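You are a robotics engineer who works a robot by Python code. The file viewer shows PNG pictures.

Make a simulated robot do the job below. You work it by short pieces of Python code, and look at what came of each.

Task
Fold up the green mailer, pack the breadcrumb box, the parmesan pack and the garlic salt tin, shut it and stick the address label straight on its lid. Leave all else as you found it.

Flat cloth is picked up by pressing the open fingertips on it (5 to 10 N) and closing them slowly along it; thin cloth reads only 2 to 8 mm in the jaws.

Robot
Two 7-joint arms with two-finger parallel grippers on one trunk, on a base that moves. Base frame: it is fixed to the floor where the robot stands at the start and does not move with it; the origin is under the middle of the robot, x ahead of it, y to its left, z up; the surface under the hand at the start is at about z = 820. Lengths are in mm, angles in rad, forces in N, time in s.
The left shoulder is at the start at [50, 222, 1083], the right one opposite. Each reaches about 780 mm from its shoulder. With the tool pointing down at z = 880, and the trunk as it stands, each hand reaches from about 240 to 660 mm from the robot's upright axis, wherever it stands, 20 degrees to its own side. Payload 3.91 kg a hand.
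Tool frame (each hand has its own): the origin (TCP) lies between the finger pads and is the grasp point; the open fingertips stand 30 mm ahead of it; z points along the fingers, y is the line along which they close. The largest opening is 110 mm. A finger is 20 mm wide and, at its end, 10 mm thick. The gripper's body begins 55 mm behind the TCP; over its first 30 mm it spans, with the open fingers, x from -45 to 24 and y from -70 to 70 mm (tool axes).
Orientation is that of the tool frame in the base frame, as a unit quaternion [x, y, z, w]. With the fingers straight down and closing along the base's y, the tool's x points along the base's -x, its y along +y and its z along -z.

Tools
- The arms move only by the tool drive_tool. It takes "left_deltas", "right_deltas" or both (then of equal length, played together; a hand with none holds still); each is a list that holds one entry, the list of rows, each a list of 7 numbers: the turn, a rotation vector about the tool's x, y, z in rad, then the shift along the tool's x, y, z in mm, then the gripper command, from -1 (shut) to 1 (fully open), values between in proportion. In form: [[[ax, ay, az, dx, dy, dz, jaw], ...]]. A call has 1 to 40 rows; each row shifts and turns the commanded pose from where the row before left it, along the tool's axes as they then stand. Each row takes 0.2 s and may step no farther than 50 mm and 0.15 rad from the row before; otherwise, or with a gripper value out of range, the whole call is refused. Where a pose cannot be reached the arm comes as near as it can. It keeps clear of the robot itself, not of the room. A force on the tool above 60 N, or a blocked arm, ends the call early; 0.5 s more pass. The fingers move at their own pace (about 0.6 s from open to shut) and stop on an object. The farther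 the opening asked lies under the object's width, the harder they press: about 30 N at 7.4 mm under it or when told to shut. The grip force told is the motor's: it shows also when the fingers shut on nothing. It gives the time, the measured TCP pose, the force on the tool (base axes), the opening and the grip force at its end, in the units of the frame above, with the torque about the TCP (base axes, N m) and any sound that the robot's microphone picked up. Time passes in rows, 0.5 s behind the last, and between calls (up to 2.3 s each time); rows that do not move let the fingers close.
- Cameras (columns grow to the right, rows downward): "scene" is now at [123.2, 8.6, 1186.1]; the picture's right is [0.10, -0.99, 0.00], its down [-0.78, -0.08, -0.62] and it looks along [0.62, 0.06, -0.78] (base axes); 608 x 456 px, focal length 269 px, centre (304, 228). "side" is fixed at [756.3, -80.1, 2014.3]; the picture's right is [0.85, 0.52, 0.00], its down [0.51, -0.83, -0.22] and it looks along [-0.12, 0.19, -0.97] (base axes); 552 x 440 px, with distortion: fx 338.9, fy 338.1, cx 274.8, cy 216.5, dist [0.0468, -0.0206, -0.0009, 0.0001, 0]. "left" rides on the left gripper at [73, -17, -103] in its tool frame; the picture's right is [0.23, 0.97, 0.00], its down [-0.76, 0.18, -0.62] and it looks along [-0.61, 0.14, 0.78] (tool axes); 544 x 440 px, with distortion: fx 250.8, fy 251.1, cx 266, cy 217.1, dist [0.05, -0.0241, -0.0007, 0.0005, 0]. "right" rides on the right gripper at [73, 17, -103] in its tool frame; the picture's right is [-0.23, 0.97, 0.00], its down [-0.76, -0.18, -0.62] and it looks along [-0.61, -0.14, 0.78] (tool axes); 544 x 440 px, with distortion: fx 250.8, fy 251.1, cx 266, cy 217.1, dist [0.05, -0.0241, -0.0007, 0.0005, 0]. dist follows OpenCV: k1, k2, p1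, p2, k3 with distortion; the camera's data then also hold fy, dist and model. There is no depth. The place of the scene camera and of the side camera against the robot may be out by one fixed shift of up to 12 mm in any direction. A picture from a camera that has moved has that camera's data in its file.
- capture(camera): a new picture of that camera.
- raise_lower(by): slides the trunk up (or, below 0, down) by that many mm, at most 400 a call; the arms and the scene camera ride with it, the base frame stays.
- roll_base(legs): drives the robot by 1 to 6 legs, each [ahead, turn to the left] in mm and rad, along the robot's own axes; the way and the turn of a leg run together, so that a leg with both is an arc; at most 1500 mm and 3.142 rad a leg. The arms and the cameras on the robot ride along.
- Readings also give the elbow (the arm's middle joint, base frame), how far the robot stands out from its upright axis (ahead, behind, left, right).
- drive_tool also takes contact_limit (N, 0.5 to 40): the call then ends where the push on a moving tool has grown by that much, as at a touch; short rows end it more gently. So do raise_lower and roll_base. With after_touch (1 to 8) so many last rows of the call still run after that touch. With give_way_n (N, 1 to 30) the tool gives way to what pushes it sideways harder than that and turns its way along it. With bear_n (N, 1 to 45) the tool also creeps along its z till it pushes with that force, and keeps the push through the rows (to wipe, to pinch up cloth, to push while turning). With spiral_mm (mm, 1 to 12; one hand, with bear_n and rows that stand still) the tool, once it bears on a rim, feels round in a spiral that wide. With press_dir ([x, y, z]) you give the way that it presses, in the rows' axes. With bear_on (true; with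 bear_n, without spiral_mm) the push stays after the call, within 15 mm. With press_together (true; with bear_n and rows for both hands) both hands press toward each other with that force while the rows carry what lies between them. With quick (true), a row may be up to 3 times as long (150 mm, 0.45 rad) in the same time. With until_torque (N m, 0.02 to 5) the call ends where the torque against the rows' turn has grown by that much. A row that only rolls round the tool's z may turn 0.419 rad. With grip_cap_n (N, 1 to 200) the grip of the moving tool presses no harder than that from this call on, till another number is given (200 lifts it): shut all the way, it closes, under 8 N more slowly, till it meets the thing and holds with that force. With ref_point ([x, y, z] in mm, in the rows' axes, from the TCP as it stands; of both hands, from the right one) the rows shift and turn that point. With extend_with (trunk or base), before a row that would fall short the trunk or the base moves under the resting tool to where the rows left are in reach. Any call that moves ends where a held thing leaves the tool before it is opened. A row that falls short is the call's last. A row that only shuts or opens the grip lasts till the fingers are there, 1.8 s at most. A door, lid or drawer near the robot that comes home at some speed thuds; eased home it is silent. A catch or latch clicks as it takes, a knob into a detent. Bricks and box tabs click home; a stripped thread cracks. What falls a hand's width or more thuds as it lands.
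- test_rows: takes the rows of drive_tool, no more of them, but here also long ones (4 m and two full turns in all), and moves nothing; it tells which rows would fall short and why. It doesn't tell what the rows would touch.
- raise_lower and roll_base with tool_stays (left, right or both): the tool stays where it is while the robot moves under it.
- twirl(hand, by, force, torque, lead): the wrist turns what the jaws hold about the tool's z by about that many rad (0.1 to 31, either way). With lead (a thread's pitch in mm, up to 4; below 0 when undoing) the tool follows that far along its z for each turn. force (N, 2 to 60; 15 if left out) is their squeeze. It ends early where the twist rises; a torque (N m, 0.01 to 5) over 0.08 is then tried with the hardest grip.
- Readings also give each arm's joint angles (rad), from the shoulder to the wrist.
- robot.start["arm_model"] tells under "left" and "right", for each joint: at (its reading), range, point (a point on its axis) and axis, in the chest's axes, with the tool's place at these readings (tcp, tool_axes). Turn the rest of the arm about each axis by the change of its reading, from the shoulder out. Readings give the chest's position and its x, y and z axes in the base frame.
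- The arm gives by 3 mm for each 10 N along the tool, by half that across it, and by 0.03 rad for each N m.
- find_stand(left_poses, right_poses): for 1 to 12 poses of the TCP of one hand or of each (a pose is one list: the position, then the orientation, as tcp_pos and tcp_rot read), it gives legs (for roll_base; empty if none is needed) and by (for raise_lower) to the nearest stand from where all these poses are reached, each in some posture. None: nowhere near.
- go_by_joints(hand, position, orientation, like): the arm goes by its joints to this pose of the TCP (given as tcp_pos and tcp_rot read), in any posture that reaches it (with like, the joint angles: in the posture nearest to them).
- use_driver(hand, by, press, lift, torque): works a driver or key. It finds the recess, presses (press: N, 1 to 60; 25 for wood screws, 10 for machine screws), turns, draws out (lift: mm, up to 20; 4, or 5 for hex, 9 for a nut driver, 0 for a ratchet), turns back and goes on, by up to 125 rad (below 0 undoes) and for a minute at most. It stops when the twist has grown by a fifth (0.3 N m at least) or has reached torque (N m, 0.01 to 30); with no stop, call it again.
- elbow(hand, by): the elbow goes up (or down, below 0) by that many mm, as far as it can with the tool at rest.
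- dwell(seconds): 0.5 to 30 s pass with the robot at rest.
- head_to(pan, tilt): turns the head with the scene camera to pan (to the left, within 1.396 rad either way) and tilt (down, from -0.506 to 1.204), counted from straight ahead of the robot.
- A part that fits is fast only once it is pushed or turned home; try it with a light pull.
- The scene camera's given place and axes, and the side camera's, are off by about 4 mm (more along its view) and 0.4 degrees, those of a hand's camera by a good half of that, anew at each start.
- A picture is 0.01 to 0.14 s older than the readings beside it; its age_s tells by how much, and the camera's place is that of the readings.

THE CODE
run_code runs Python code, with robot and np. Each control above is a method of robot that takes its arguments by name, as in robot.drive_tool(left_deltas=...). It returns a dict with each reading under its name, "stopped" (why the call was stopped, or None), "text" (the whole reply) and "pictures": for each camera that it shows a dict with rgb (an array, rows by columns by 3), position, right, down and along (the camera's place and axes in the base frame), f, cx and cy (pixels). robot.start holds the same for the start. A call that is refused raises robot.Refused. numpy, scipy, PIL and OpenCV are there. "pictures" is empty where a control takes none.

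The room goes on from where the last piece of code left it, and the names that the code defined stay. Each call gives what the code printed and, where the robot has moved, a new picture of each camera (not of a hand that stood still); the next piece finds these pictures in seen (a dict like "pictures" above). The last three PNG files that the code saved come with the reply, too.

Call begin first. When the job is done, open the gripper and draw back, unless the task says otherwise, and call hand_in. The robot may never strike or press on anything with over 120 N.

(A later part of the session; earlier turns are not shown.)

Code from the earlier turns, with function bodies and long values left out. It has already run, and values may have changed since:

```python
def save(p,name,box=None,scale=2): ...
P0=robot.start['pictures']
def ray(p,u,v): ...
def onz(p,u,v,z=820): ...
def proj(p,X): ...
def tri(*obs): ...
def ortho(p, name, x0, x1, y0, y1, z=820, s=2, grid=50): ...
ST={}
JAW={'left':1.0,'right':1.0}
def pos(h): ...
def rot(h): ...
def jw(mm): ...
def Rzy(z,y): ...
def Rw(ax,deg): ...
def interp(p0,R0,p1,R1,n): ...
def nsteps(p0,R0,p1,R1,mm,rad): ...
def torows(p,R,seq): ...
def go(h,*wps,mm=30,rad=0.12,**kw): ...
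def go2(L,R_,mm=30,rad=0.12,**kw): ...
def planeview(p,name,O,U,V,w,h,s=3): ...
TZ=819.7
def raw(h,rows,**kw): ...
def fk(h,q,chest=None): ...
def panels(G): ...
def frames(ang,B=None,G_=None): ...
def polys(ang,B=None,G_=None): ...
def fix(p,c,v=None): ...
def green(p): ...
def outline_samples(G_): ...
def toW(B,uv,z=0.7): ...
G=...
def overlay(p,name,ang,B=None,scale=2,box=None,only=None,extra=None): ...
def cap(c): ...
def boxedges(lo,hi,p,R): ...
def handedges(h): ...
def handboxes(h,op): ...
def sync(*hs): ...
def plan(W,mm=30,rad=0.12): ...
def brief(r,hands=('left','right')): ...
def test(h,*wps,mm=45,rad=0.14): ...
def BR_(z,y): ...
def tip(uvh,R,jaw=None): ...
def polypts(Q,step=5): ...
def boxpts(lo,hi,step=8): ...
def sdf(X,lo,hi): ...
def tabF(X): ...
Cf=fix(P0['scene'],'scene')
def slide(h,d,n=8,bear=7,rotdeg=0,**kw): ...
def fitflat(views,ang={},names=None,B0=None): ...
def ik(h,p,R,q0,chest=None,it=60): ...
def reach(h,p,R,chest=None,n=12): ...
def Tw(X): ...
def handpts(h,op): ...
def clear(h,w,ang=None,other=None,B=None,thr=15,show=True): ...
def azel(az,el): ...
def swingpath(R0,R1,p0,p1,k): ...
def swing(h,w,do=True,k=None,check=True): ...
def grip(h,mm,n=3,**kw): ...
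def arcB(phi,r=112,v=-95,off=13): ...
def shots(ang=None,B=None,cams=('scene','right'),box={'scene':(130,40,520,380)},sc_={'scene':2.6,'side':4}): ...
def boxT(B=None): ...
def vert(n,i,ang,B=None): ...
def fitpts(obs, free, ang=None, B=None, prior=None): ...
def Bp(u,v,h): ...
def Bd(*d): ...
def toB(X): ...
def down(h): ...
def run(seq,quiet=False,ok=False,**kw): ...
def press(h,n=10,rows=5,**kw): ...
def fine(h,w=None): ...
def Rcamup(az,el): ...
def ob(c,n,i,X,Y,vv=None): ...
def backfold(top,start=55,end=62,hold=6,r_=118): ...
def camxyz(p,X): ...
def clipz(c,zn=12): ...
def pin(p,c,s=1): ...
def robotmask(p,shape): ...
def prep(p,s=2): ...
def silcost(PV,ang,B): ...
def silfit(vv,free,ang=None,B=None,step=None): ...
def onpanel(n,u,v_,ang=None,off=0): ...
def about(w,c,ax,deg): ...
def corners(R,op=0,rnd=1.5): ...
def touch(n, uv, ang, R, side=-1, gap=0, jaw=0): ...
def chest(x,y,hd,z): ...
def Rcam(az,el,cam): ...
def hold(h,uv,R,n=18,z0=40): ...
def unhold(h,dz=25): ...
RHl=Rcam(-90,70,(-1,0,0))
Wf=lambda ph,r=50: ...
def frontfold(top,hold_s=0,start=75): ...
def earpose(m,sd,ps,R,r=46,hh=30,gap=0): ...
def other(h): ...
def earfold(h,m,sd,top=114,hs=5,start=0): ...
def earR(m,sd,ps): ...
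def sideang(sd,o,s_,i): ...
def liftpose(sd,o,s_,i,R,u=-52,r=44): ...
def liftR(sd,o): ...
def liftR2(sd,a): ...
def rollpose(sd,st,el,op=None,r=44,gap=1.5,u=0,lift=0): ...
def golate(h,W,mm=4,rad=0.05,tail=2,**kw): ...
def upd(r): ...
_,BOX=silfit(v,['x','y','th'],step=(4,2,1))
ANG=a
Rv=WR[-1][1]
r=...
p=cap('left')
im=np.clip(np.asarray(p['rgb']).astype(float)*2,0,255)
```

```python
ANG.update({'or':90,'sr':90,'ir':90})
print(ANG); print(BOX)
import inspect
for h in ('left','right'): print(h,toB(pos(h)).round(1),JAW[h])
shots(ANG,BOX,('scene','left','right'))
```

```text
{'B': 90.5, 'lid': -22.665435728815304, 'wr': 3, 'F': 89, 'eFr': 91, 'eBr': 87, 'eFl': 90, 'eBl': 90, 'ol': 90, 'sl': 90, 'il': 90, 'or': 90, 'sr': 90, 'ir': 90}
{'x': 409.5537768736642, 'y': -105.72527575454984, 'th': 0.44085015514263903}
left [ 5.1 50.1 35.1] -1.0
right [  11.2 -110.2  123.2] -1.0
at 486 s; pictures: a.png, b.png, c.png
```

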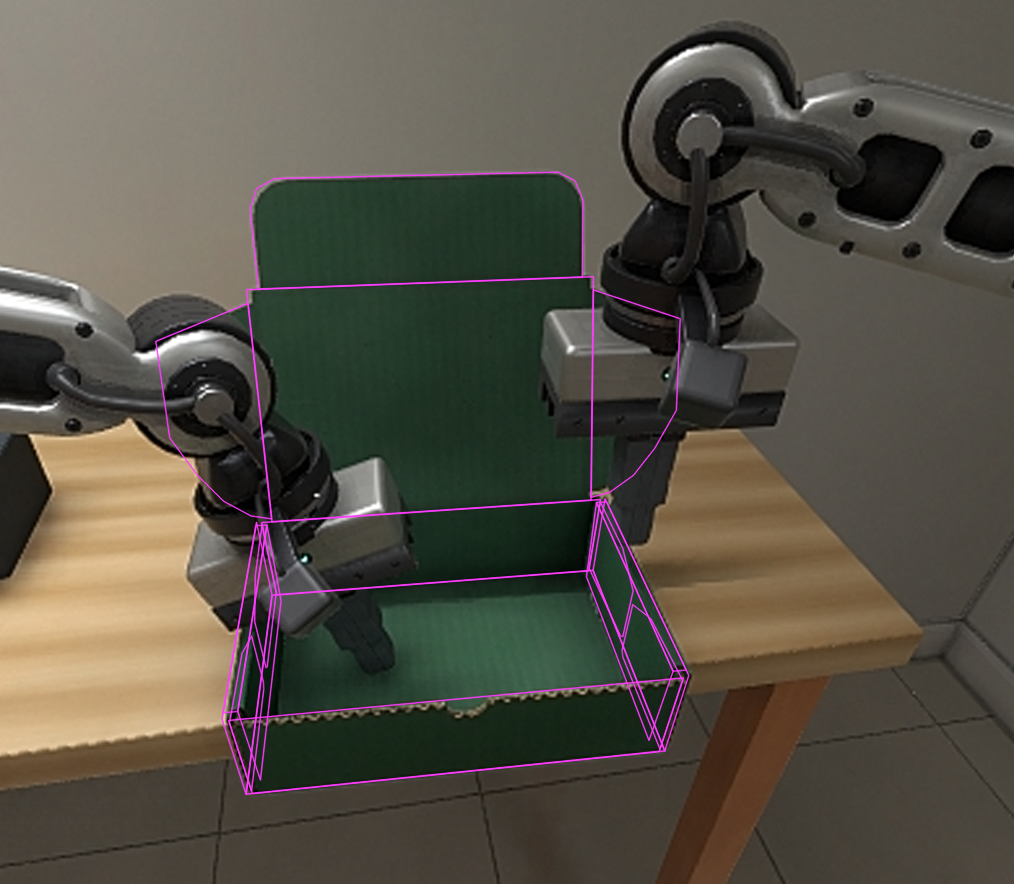

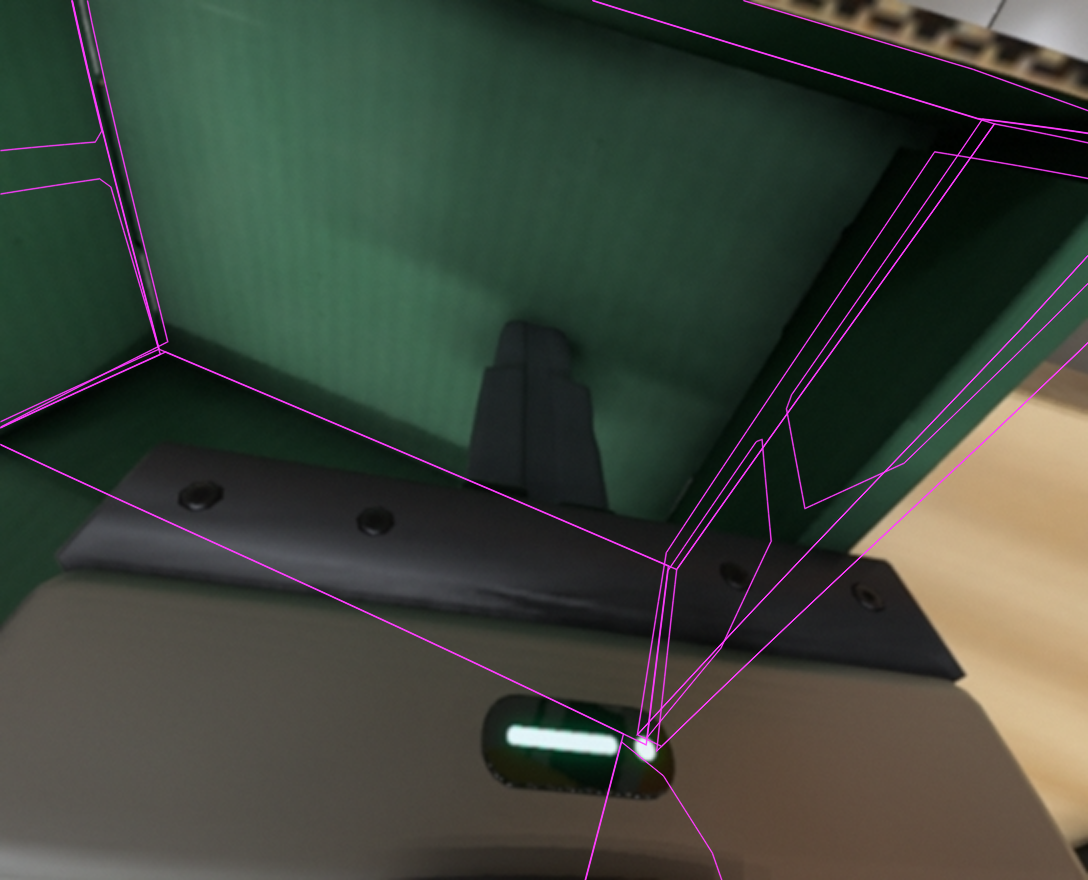

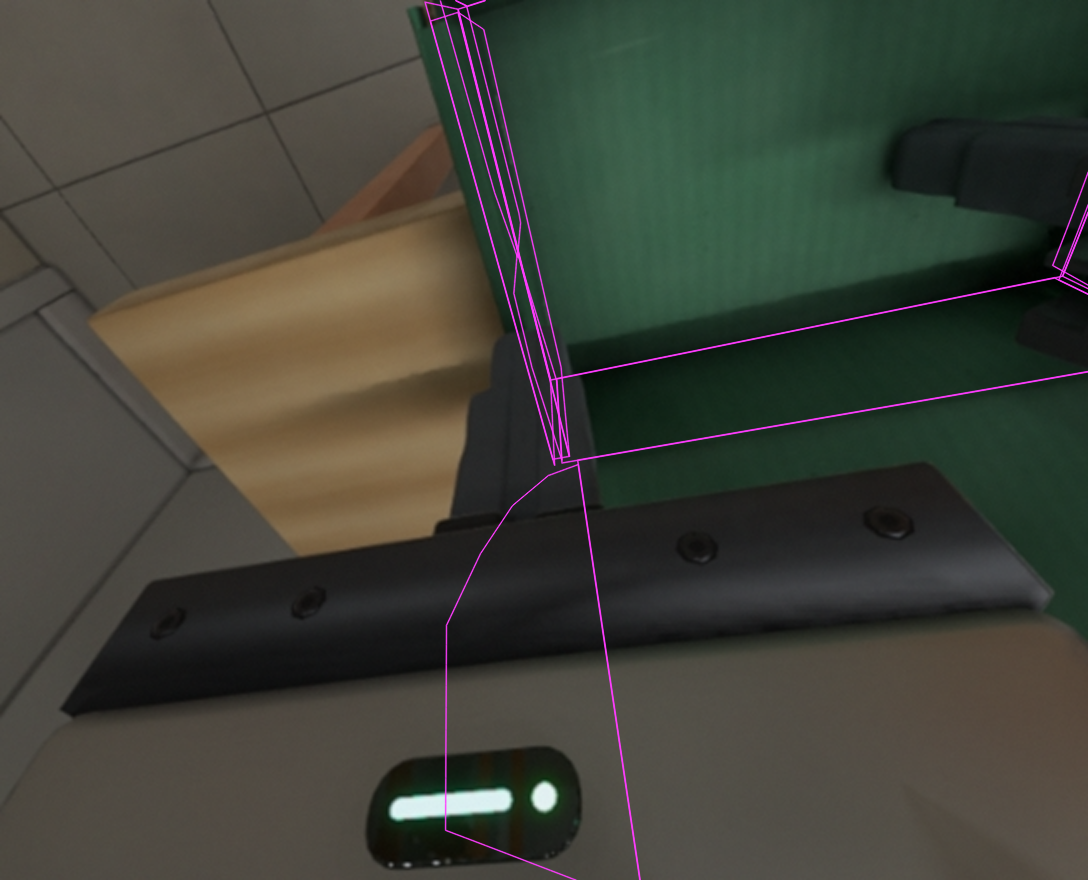

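```python
from PIL import Image
def gsave(p,name,box,scale=4,gamma=0.55):
    im=p['rgb'][box[1]:box[3],box[0]:box[2]].astype(float)/255
    im=(np.clip(im,0,1)**gamma*255).astype(np.uint8)
    Image.fromarray(im).resize((int(im.shape[1]*scale),int(im.shape[0]*scale)),Image.BICUBIC).save(name)
pl=cap('left'); ps=cap('scene')
gsave(pl,'a.png',(0,0,160,240),4)
gsave(pl,'b.png',(300,30,544,300),4)
gsave(ps,'c.png',(200,220,410,360),5)
print(G)
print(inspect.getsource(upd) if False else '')
```

```text
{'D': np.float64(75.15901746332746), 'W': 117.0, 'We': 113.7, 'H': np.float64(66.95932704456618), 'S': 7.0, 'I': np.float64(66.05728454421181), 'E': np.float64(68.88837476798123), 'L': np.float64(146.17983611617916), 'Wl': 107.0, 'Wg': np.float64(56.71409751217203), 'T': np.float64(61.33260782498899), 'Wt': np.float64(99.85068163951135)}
at 486 s; pictures: a.png, b.png, c.png
```

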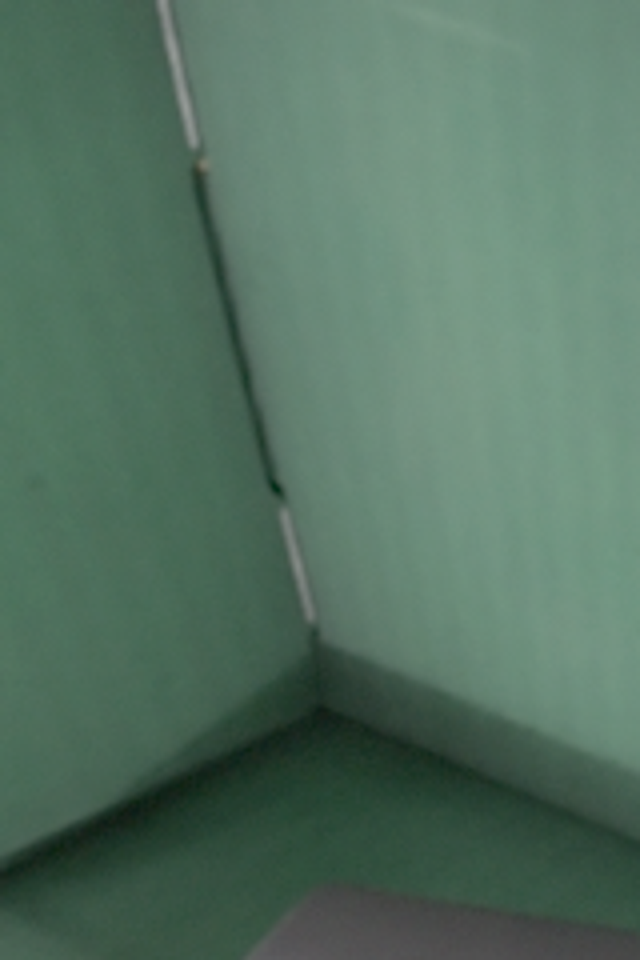

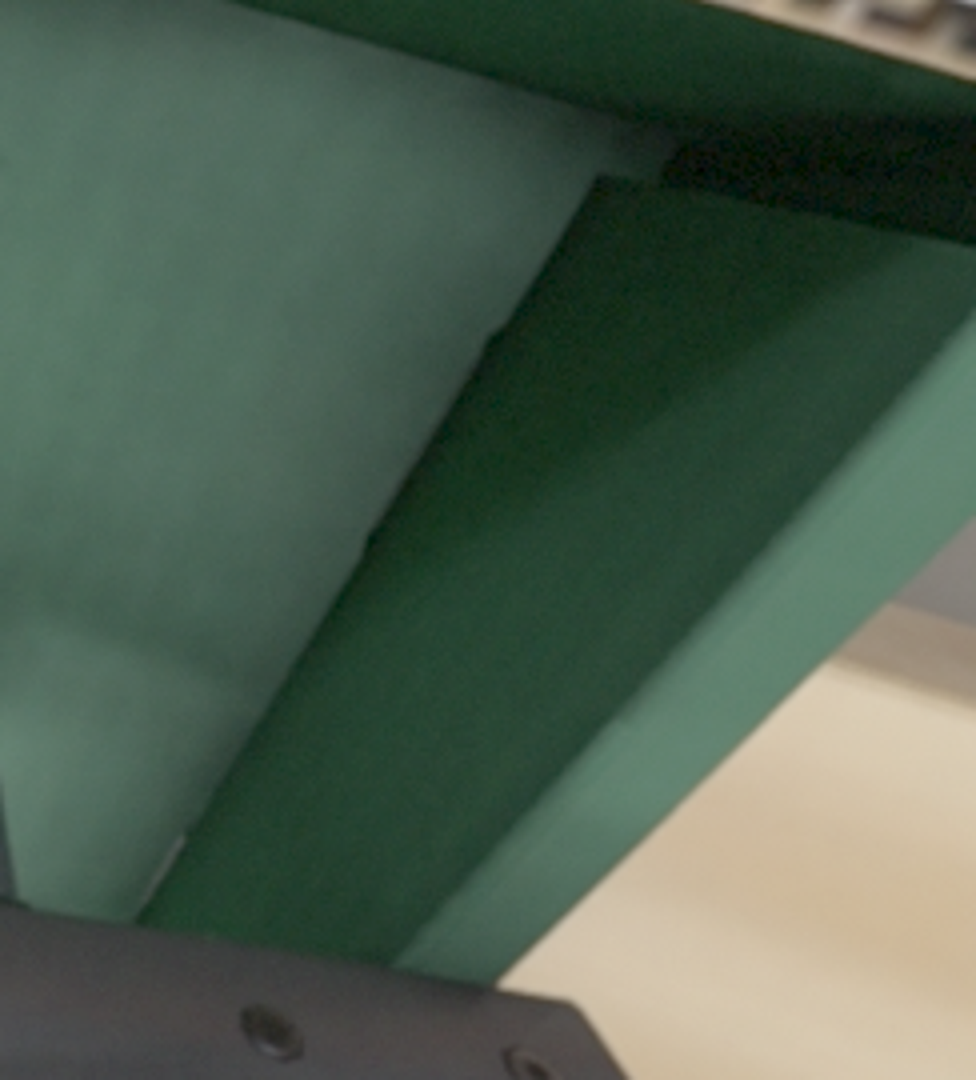

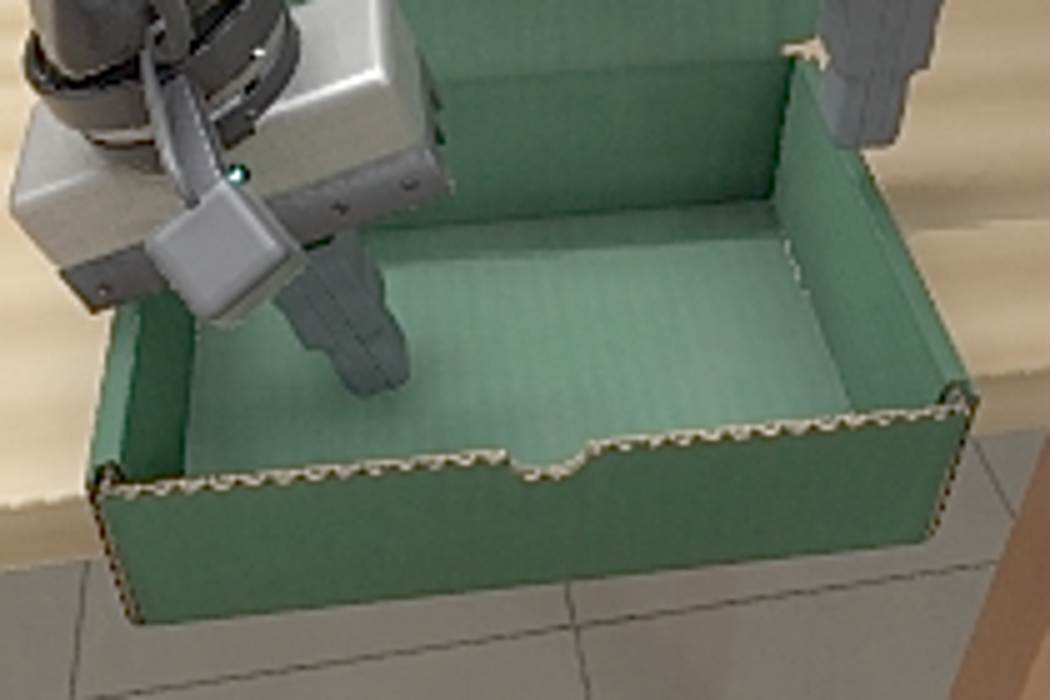

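```python
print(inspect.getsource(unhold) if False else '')
print(RHl.round(2), azel.__doc__)
unhold('left')
print(toB(pos('left')).round(1))
w=(pos('left')+np.array([0,0,70]),rot('left'),None)
print(clear('left',(w[0],w[1],0),ANG))
r=go('left',w)
print(r['text'])
shots(ANG,BOX,('scene','left'))
```

```text
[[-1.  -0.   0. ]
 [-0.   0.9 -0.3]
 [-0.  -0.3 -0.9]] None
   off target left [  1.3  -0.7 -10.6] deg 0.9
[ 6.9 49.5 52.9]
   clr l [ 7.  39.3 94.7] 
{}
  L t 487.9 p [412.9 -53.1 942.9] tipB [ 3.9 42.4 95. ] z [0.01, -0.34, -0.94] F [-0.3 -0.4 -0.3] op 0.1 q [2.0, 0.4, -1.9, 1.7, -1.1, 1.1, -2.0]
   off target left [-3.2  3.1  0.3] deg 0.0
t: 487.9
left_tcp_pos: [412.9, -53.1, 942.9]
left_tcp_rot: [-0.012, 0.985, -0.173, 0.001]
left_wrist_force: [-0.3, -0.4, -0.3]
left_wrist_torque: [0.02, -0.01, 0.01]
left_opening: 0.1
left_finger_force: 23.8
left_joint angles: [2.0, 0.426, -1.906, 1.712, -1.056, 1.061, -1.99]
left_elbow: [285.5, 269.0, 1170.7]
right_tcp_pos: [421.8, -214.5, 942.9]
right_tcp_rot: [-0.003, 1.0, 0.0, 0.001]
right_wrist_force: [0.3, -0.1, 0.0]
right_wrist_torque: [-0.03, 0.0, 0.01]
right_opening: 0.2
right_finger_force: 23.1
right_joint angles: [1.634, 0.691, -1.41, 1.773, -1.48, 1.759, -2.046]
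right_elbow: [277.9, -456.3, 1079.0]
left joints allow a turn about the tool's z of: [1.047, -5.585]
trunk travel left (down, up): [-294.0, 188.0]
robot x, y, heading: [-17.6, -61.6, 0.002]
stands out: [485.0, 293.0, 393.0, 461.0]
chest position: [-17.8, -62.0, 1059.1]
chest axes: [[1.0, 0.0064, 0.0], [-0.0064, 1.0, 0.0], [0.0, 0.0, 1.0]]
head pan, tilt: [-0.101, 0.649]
at 488 s; pictures: scene, left, side, a.png, b.png
```

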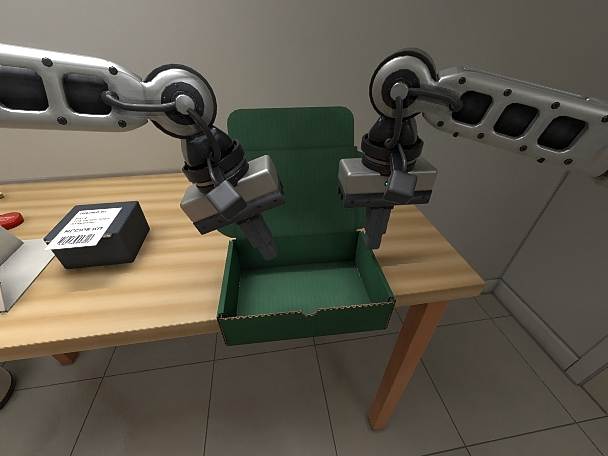

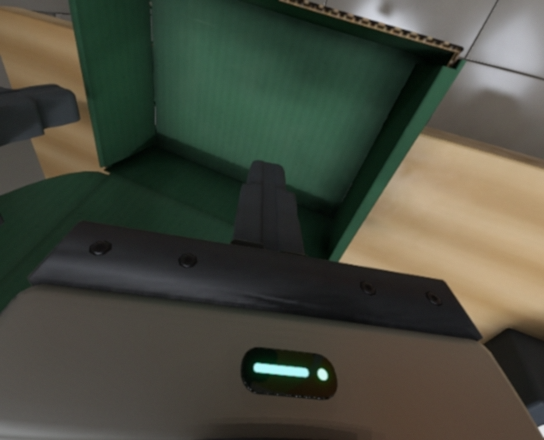

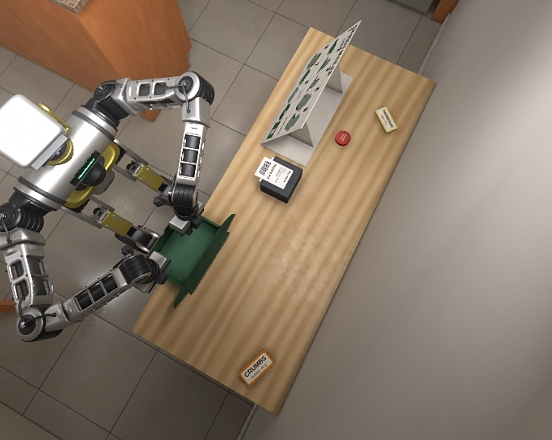

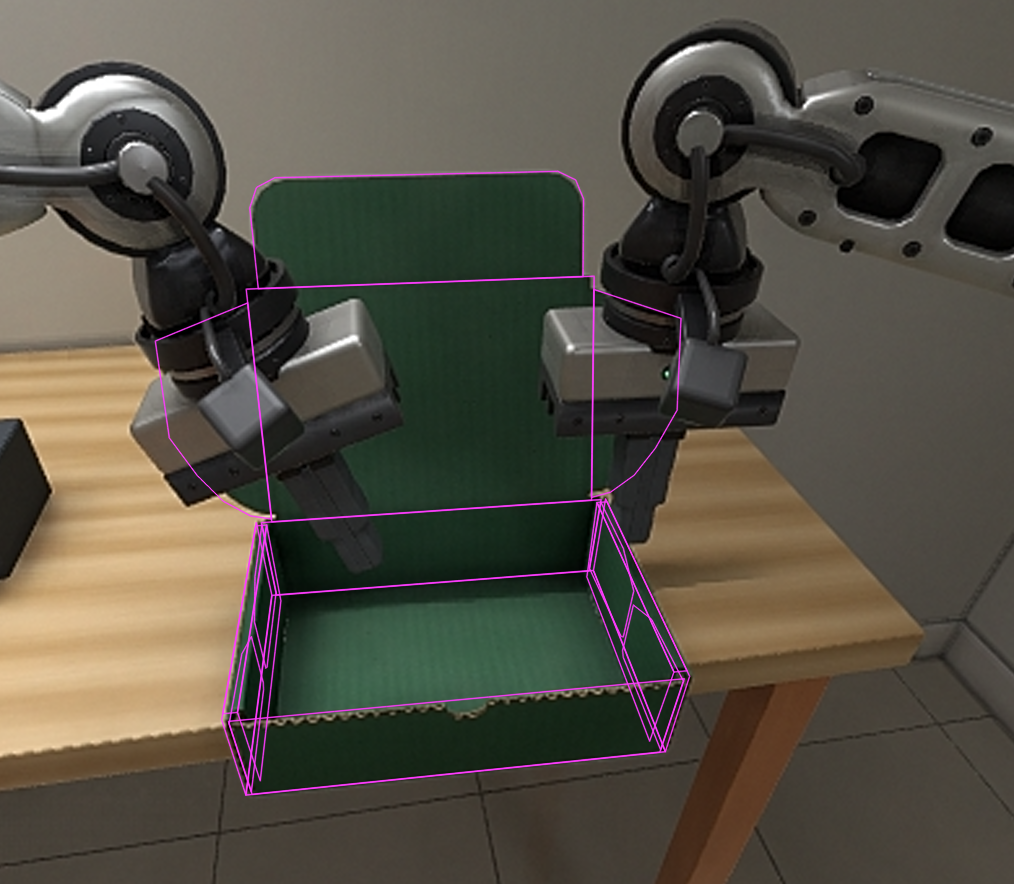

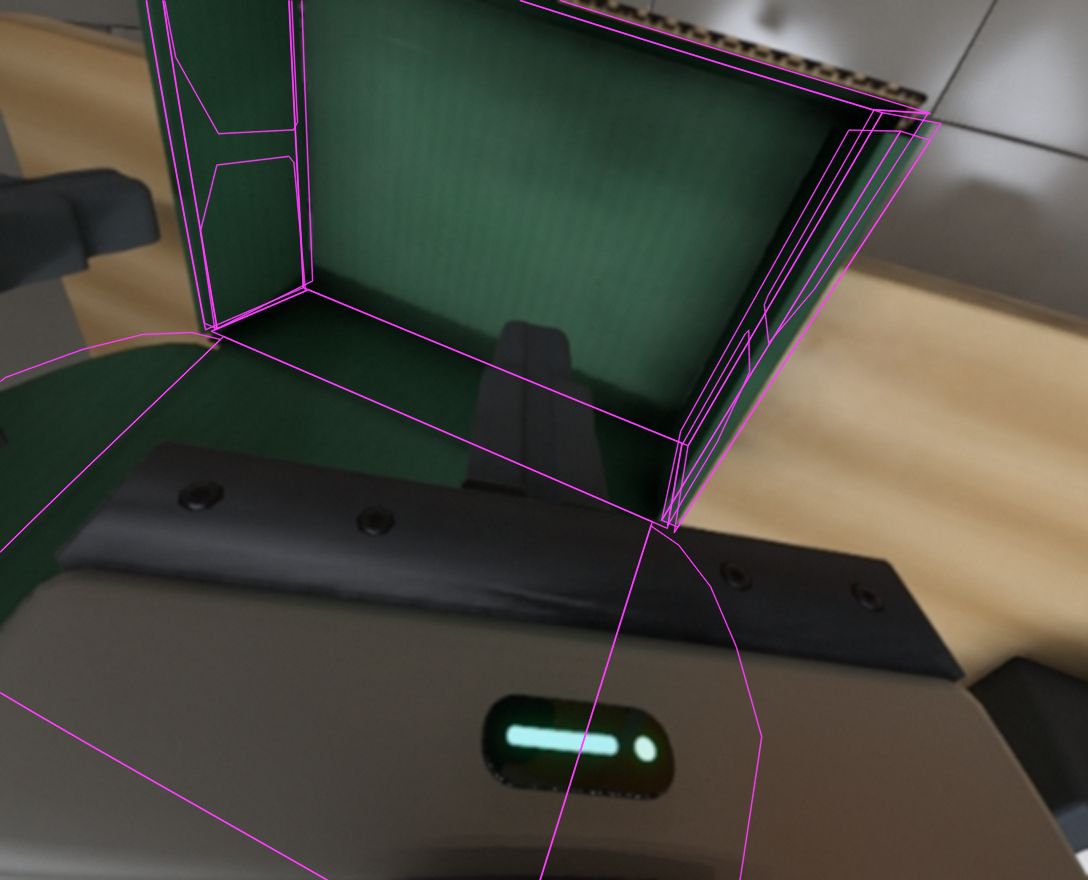

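```python
print(P0.keys())
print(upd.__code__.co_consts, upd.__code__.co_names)
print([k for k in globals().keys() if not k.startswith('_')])
gsave(P0['scene'],'a.png',(100,150,608,400),2.5,0.7)
gsave(P0['side'],'b.png',(90,150,300,400),4,0.7)
```

```text
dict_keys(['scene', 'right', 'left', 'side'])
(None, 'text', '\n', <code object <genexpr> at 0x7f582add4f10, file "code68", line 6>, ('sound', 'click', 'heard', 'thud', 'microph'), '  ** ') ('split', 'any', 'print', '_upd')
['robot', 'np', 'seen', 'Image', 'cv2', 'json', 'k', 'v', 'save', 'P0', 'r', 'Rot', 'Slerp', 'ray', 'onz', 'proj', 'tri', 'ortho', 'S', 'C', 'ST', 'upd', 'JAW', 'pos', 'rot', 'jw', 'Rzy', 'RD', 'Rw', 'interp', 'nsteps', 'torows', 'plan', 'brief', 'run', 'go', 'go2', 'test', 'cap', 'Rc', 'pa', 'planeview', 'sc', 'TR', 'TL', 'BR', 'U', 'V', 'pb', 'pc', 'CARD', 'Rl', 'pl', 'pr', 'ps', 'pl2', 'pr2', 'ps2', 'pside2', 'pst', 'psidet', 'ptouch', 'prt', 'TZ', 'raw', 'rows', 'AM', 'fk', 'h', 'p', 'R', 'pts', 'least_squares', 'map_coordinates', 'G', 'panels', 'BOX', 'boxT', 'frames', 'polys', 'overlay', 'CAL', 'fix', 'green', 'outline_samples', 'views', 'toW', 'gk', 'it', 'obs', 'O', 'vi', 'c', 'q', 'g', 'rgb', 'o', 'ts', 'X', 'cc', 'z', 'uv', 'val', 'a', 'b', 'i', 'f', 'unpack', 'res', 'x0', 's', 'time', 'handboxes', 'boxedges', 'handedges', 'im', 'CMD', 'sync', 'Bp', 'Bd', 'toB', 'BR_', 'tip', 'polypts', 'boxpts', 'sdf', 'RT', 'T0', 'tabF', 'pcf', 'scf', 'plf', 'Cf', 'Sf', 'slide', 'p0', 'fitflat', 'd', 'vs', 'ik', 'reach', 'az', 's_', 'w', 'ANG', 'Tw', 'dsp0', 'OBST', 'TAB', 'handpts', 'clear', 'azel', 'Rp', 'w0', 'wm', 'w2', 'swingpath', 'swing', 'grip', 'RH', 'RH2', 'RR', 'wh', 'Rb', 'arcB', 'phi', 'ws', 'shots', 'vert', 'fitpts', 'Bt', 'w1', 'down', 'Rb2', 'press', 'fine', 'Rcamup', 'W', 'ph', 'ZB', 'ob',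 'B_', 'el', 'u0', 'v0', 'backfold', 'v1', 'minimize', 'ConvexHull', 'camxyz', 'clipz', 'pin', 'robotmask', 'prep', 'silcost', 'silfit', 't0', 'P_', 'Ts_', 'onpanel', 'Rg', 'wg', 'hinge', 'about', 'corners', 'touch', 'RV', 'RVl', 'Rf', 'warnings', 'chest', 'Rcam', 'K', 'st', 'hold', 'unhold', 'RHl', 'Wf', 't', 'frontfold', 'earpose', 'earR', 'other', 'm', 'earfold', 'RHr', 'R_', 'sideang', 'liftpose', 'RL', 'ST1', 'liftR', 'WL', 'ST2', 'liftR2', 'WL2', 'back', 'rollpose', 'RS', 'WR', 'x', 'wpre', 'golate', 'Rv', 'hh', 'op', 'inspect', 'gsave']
at 488 s; pictures: a.png, b.png
```

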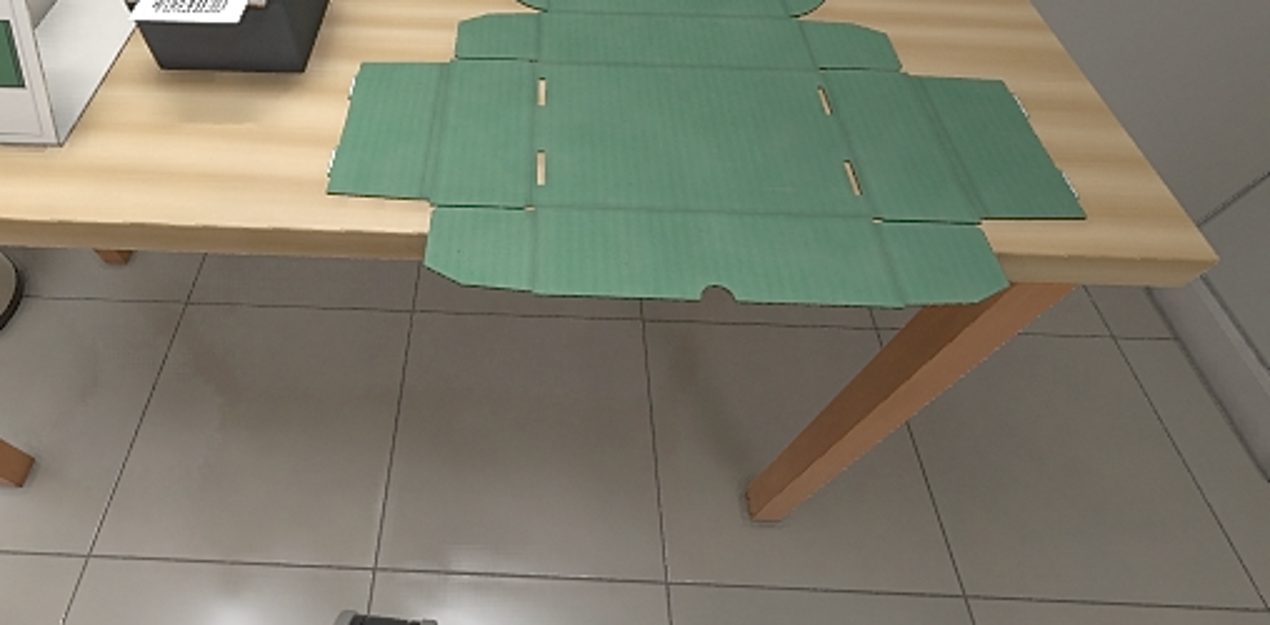

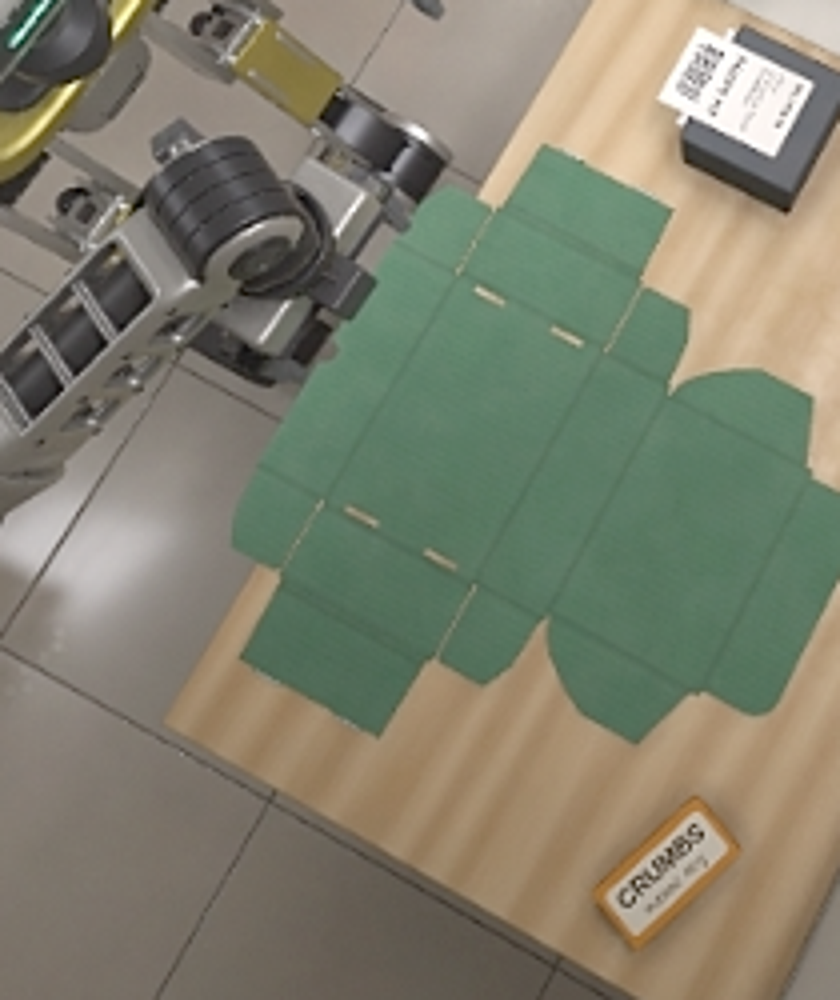

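```python
import inspect
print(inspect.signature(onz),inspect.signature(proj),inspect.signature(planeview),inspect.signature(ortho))
def px(x,y): return (100+x/2.5,150+y/2.5)
# slots in the start picture (scene)
pts={'Lf_tl':(538,151),'Lf_tr':(545,151),'Lf_bl':(538,184),'Lf_br':(545,184),'Lb_tl':(539,78),'Lb_tr':(545,78),'Lb_bl':(539,105),'Lb_br':(545,105),
'Rf_tl':(843,161),'Rf_tr':(849,161),'Rf_bl':(854,195),'Rf_br':(861,195),'Rb_tl':(819,87),'Rb_tr':(825,87),'Rb_bl':(826,114),'Rb_br':(832,114)}
Q={k:onz(Cf,*px(*v),TZ+2.8) for k,v in pts.items()}
c=np.mean(list(Q.values()),0)
vl=np.mean([Q[k] for k in Q if k[0]=='L'],0)-np.mean([Q[k] for k in Q if k[0]=='R'],0); vl/=np.linalg.norm(vl); ul=np.array([vl[1],-vl[0],0])
for k in Q: print(k,round((Q[k]-c)@ul,1),round((Q[k]-c)@vl,1))
gsave(P0['scene'],'a.png',(220,160,340,245),10,0.8)
gsave(P0['right'],'b.png',(0,0,544,300),2,0.8)
gsave(P0['left'],'c.png',(0,0,544,300),2,0.8)
```

```text
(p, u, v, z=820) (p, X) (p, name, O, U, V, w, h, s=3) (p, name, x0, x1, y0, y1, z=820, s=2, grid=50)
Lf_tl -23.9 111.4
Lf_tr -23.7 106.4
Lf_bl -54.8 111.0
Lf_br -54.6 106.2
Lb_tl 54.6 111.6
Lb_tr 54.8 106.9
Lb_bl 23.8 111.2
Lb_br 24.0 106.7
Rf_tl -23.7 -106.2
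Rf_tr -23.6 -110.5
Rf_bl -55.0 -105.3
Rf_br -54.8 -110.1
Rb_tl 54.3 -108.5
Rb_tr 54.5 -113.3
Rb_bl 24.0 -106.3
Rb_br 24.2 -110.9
at 488 s; pictures: a.png, b.png, c.png
```

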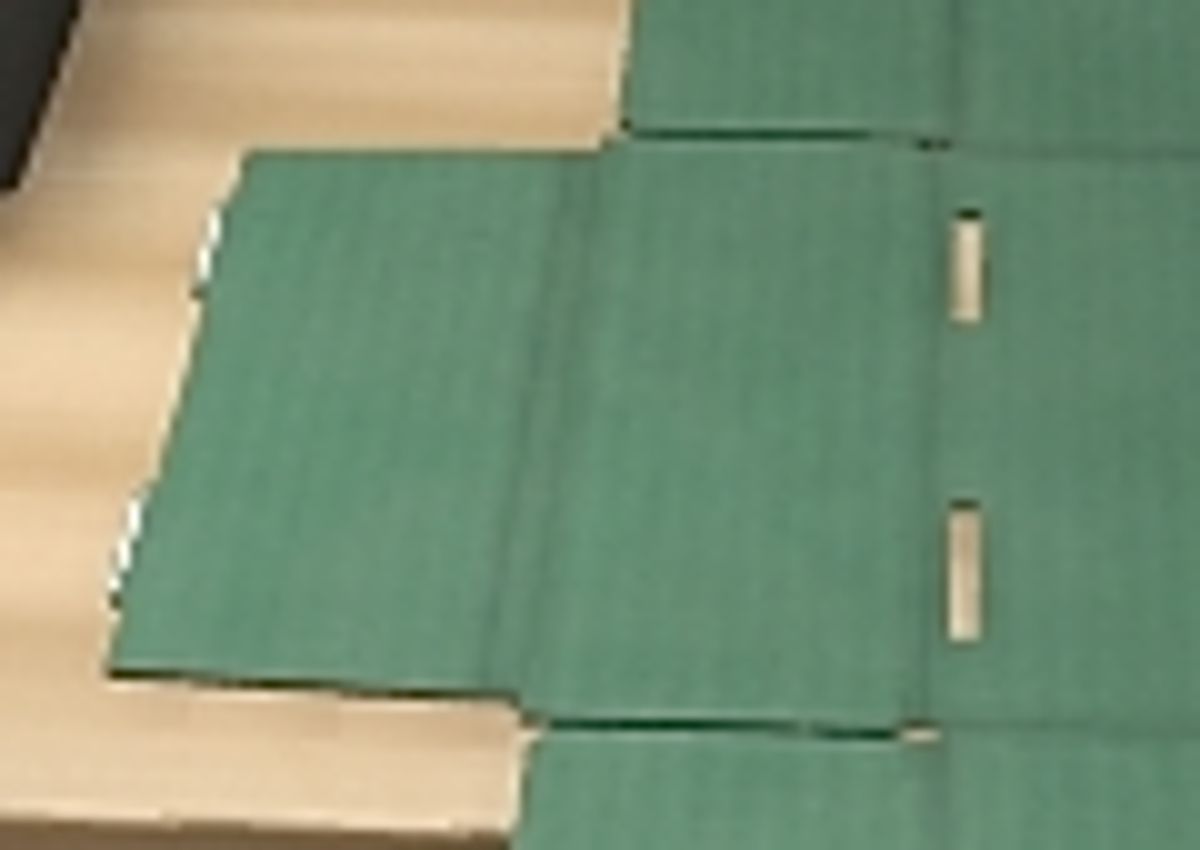

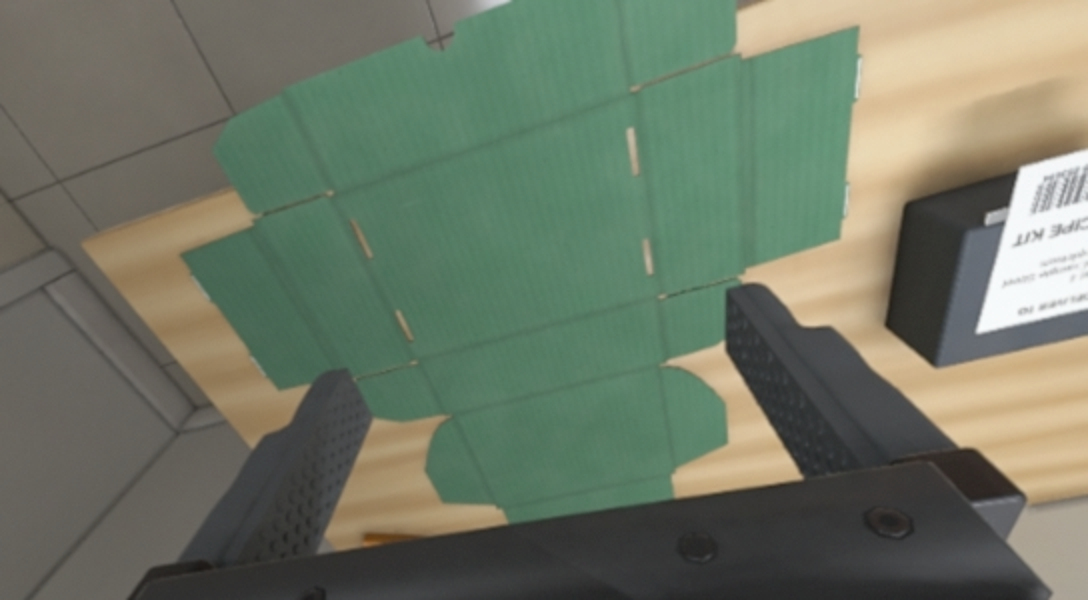

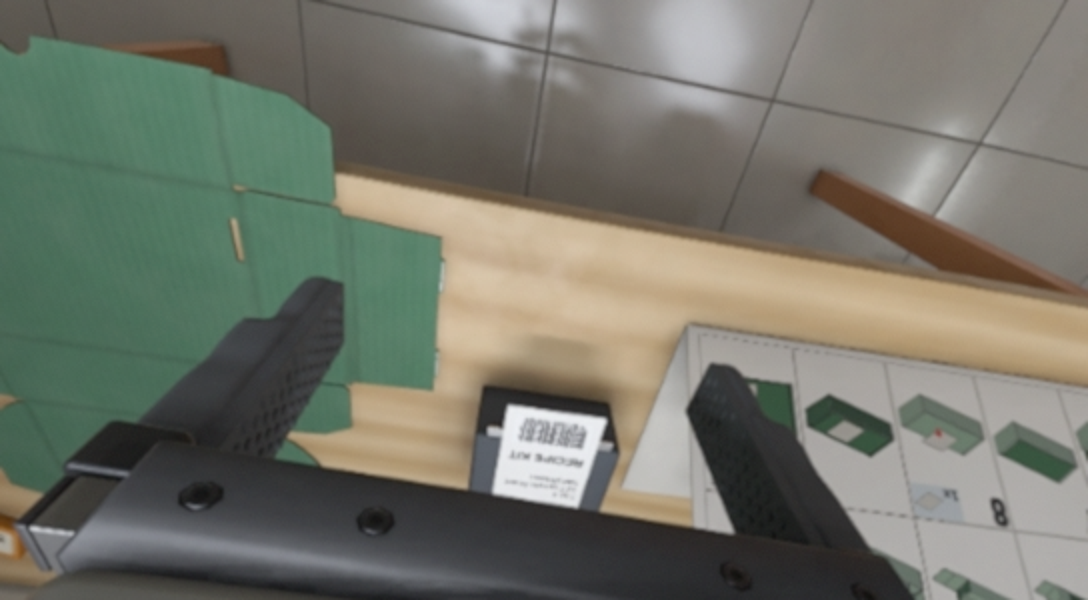

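```python
RLi=BR_((0,0,-1),(-1,0,0))
print(RLi.round(2))
if (RLi[:,0]@Bd(0,-1,0))<0: RLi=BR_((0,0,-1),(1,0,0))
print(RLi.round(2))
w1=tip((-5,80,110),RLi,0)
w2=tip((-5,75,20),RLi,0)
print(clear('left',w1,ANG,other=other('left')),clear('left',w2,ANG,other=other('left')))
print(test('left',w1,w2)['text'])
```

```text
[[ 0. -1.  0.]
 [-1. -0.  0.]
 [ 0.  0. -1.]]
[[ 0. -1.  0.]
 [-1. -0.  0.]
 [ 0.  0. -1.]]
   clr l [ -5.  80. 110.] 
   clr l [-5. 75. 20.] 
{} {}
test left 15 : every row is in reach
every row is in reach
at 488 s; pictures: scene, side
```

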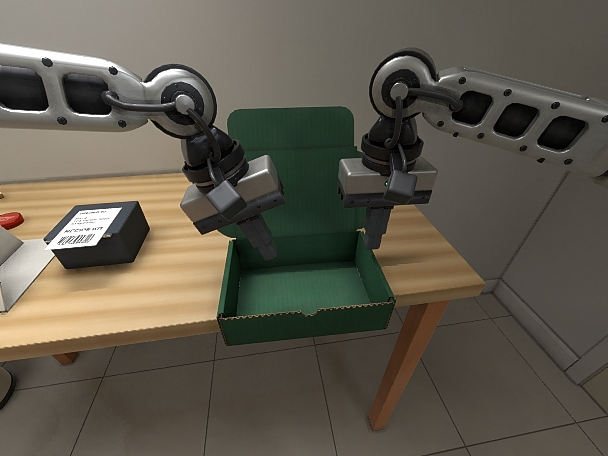

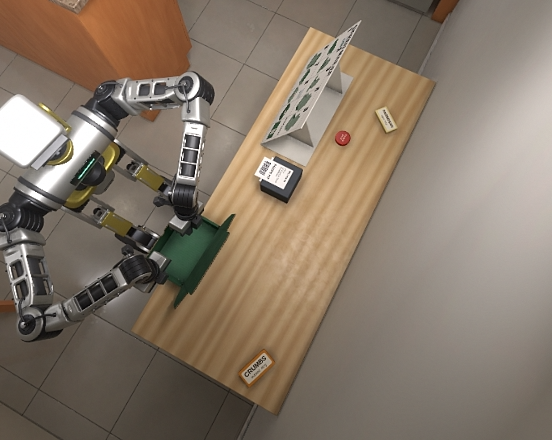

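```python
Rt=Rw(Bd(1,0,0),15)@RLi
print(Rt.round(2))
w1=tip((-5,150,110),Rt,0)
w2=tip((-5,152,25),Rt,0)
print(clear('left',w1,ANG,other=other('left')),clear('left',w2,ANG,other=other('left')))
go('left',tip((0,80,120),rot('left'),0),w1,w2)
pL=cap('left')
gsave(pL,'a.png',(0,0,544,300),2.4,0.55)
overlay(pL,'b.png',ANG,BOX,2)
```

```text
[[ 0.  -1.  -0. ]
 [-1.  -0.   0.3]
 [-0.3 -0.  -1. ]]
   clr l [ -5. 150. 110.] 
   clr l [ -5. 152.  25.] fin/sl:13 fin/ol:13
{} {('fin', 'ol'): np.float64(12.636948107175332), ('fin', 'sl'): np.float64(12.636948107175272)}
  L t 492.3 p [399.7  40.3 874.9] tipB [ -8.6 153.8  26.2] z [0.0, 0.26, -0.97] F [-0.1 -0.5  0.1] op 0.1 q [2.1, 0.2, -2.3, 1.8, -1.1, 1.3, -0.4]
   off target left [-3.7  1.8  1.2] deg 0.4
at 492 s; pictures: scene, left, side, a.png, b.png
```

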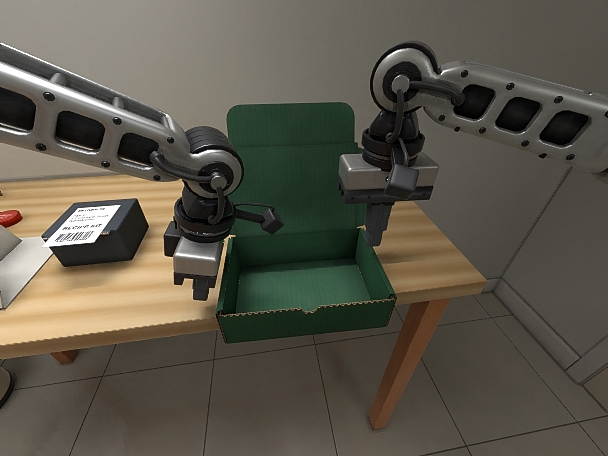

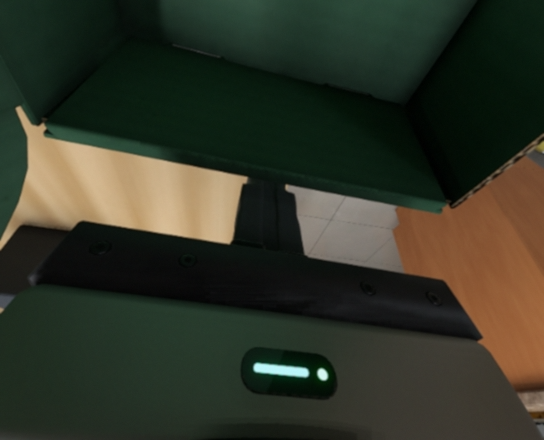

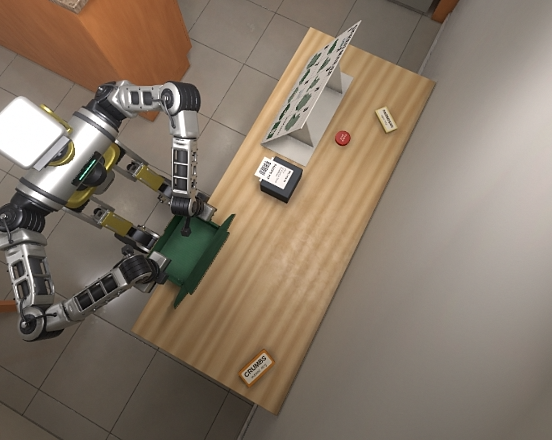

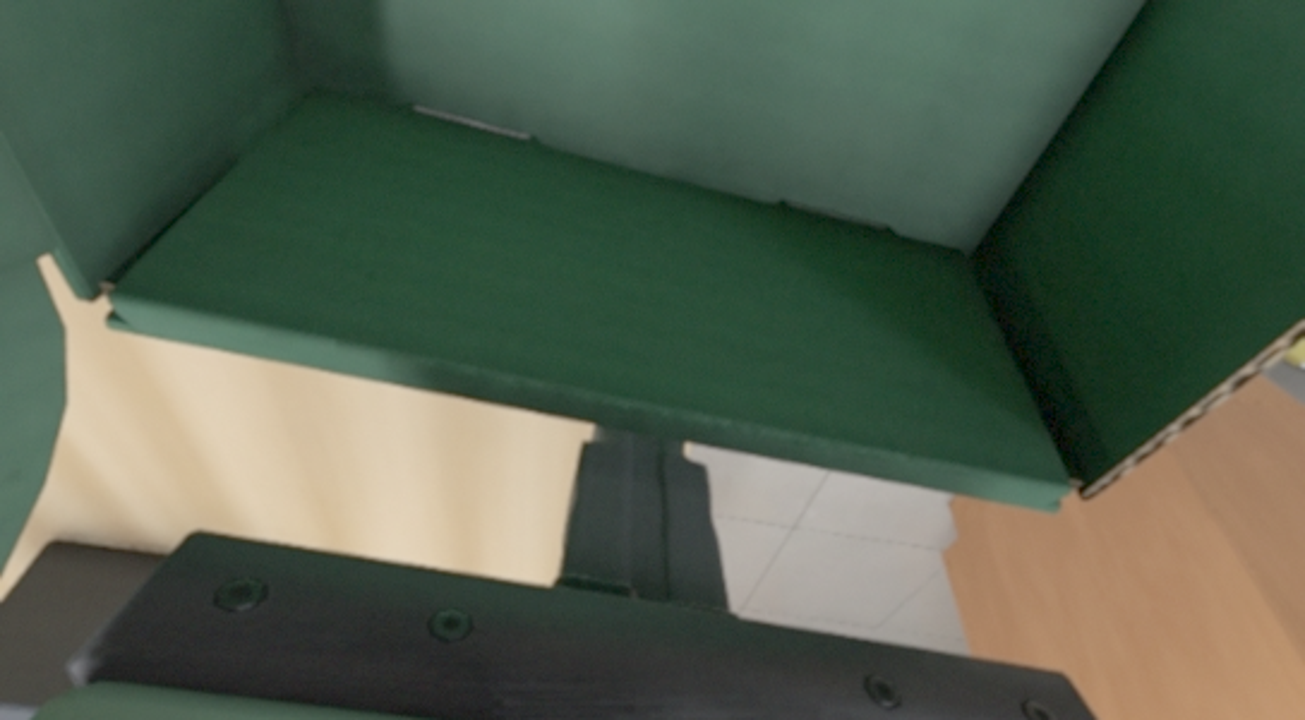

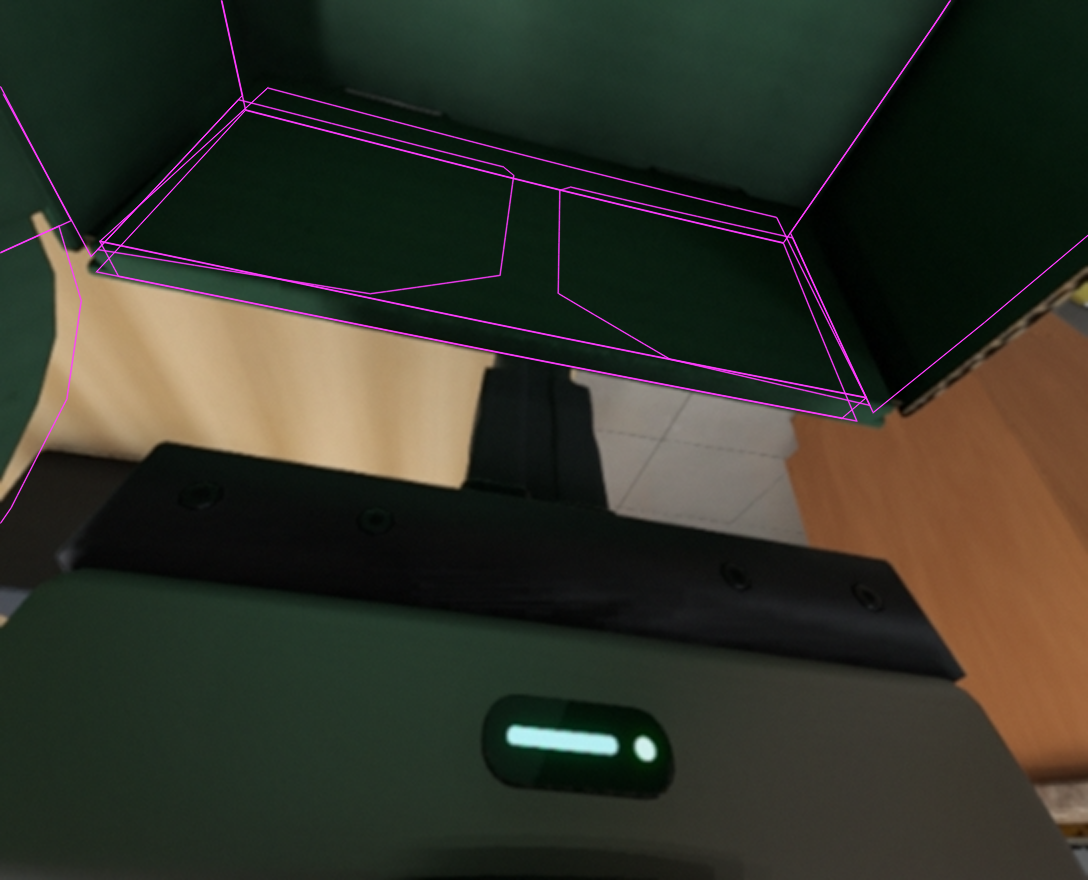

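```python
gsave(pL,'c.png',(120,20,420,130),4,0.5)
go('left',tip((-5,160,130),Rt,0))
M=np.diag([1,-1,1.])
def mirR(R):
    # mirror an orientation about the box's middle plane
    T=np.column_stack([Bd(1,0,0),Bd(0,1,0),Bd(0,0,1)])
    Rb_=T.T@R
    return T@(M@Rb_@M)
Rtr=mirR(Rt); print(Rtr.round(2))
go('right',tip((-20,-150,130),rot('right'),0))
w1=tip((-10,-152,130),Rtr,0)
print(swing('right',w1,do=False))
```

```text
L t 493.5 p [399.3  47.3 980.3] tipB [ -8.9 160.8 131.6] z [0.0, 0.26, -0.97] F [0.3 0.2 1.4] op 0.1 q [2.3, 0.3, -2.1, 1.7, -1.0, 1.5, -0.5]
   off target left [-4.1  0.8  1.6] deg 0.5
[[-0.   1.   0. ]
 [ 1.   0.  -0.3]
 [-0.3  0.  -1. ]]
  R t 494.5 p [ 388.9 -253.7  979.9] tipB [ -21.7 -147.8  130.2] z [0.0, 0.0, -1.0] F [ 0.3  0.1 -0.1] op 0.2 q [1.8, 0.8, -1.4, 1.9, -1.4, 1.8, -2.1]
   off target right [-1.7  2.2  0.2] deg 0.2
None
at 495 s; pictures: scene, right, left, side, c.png
```

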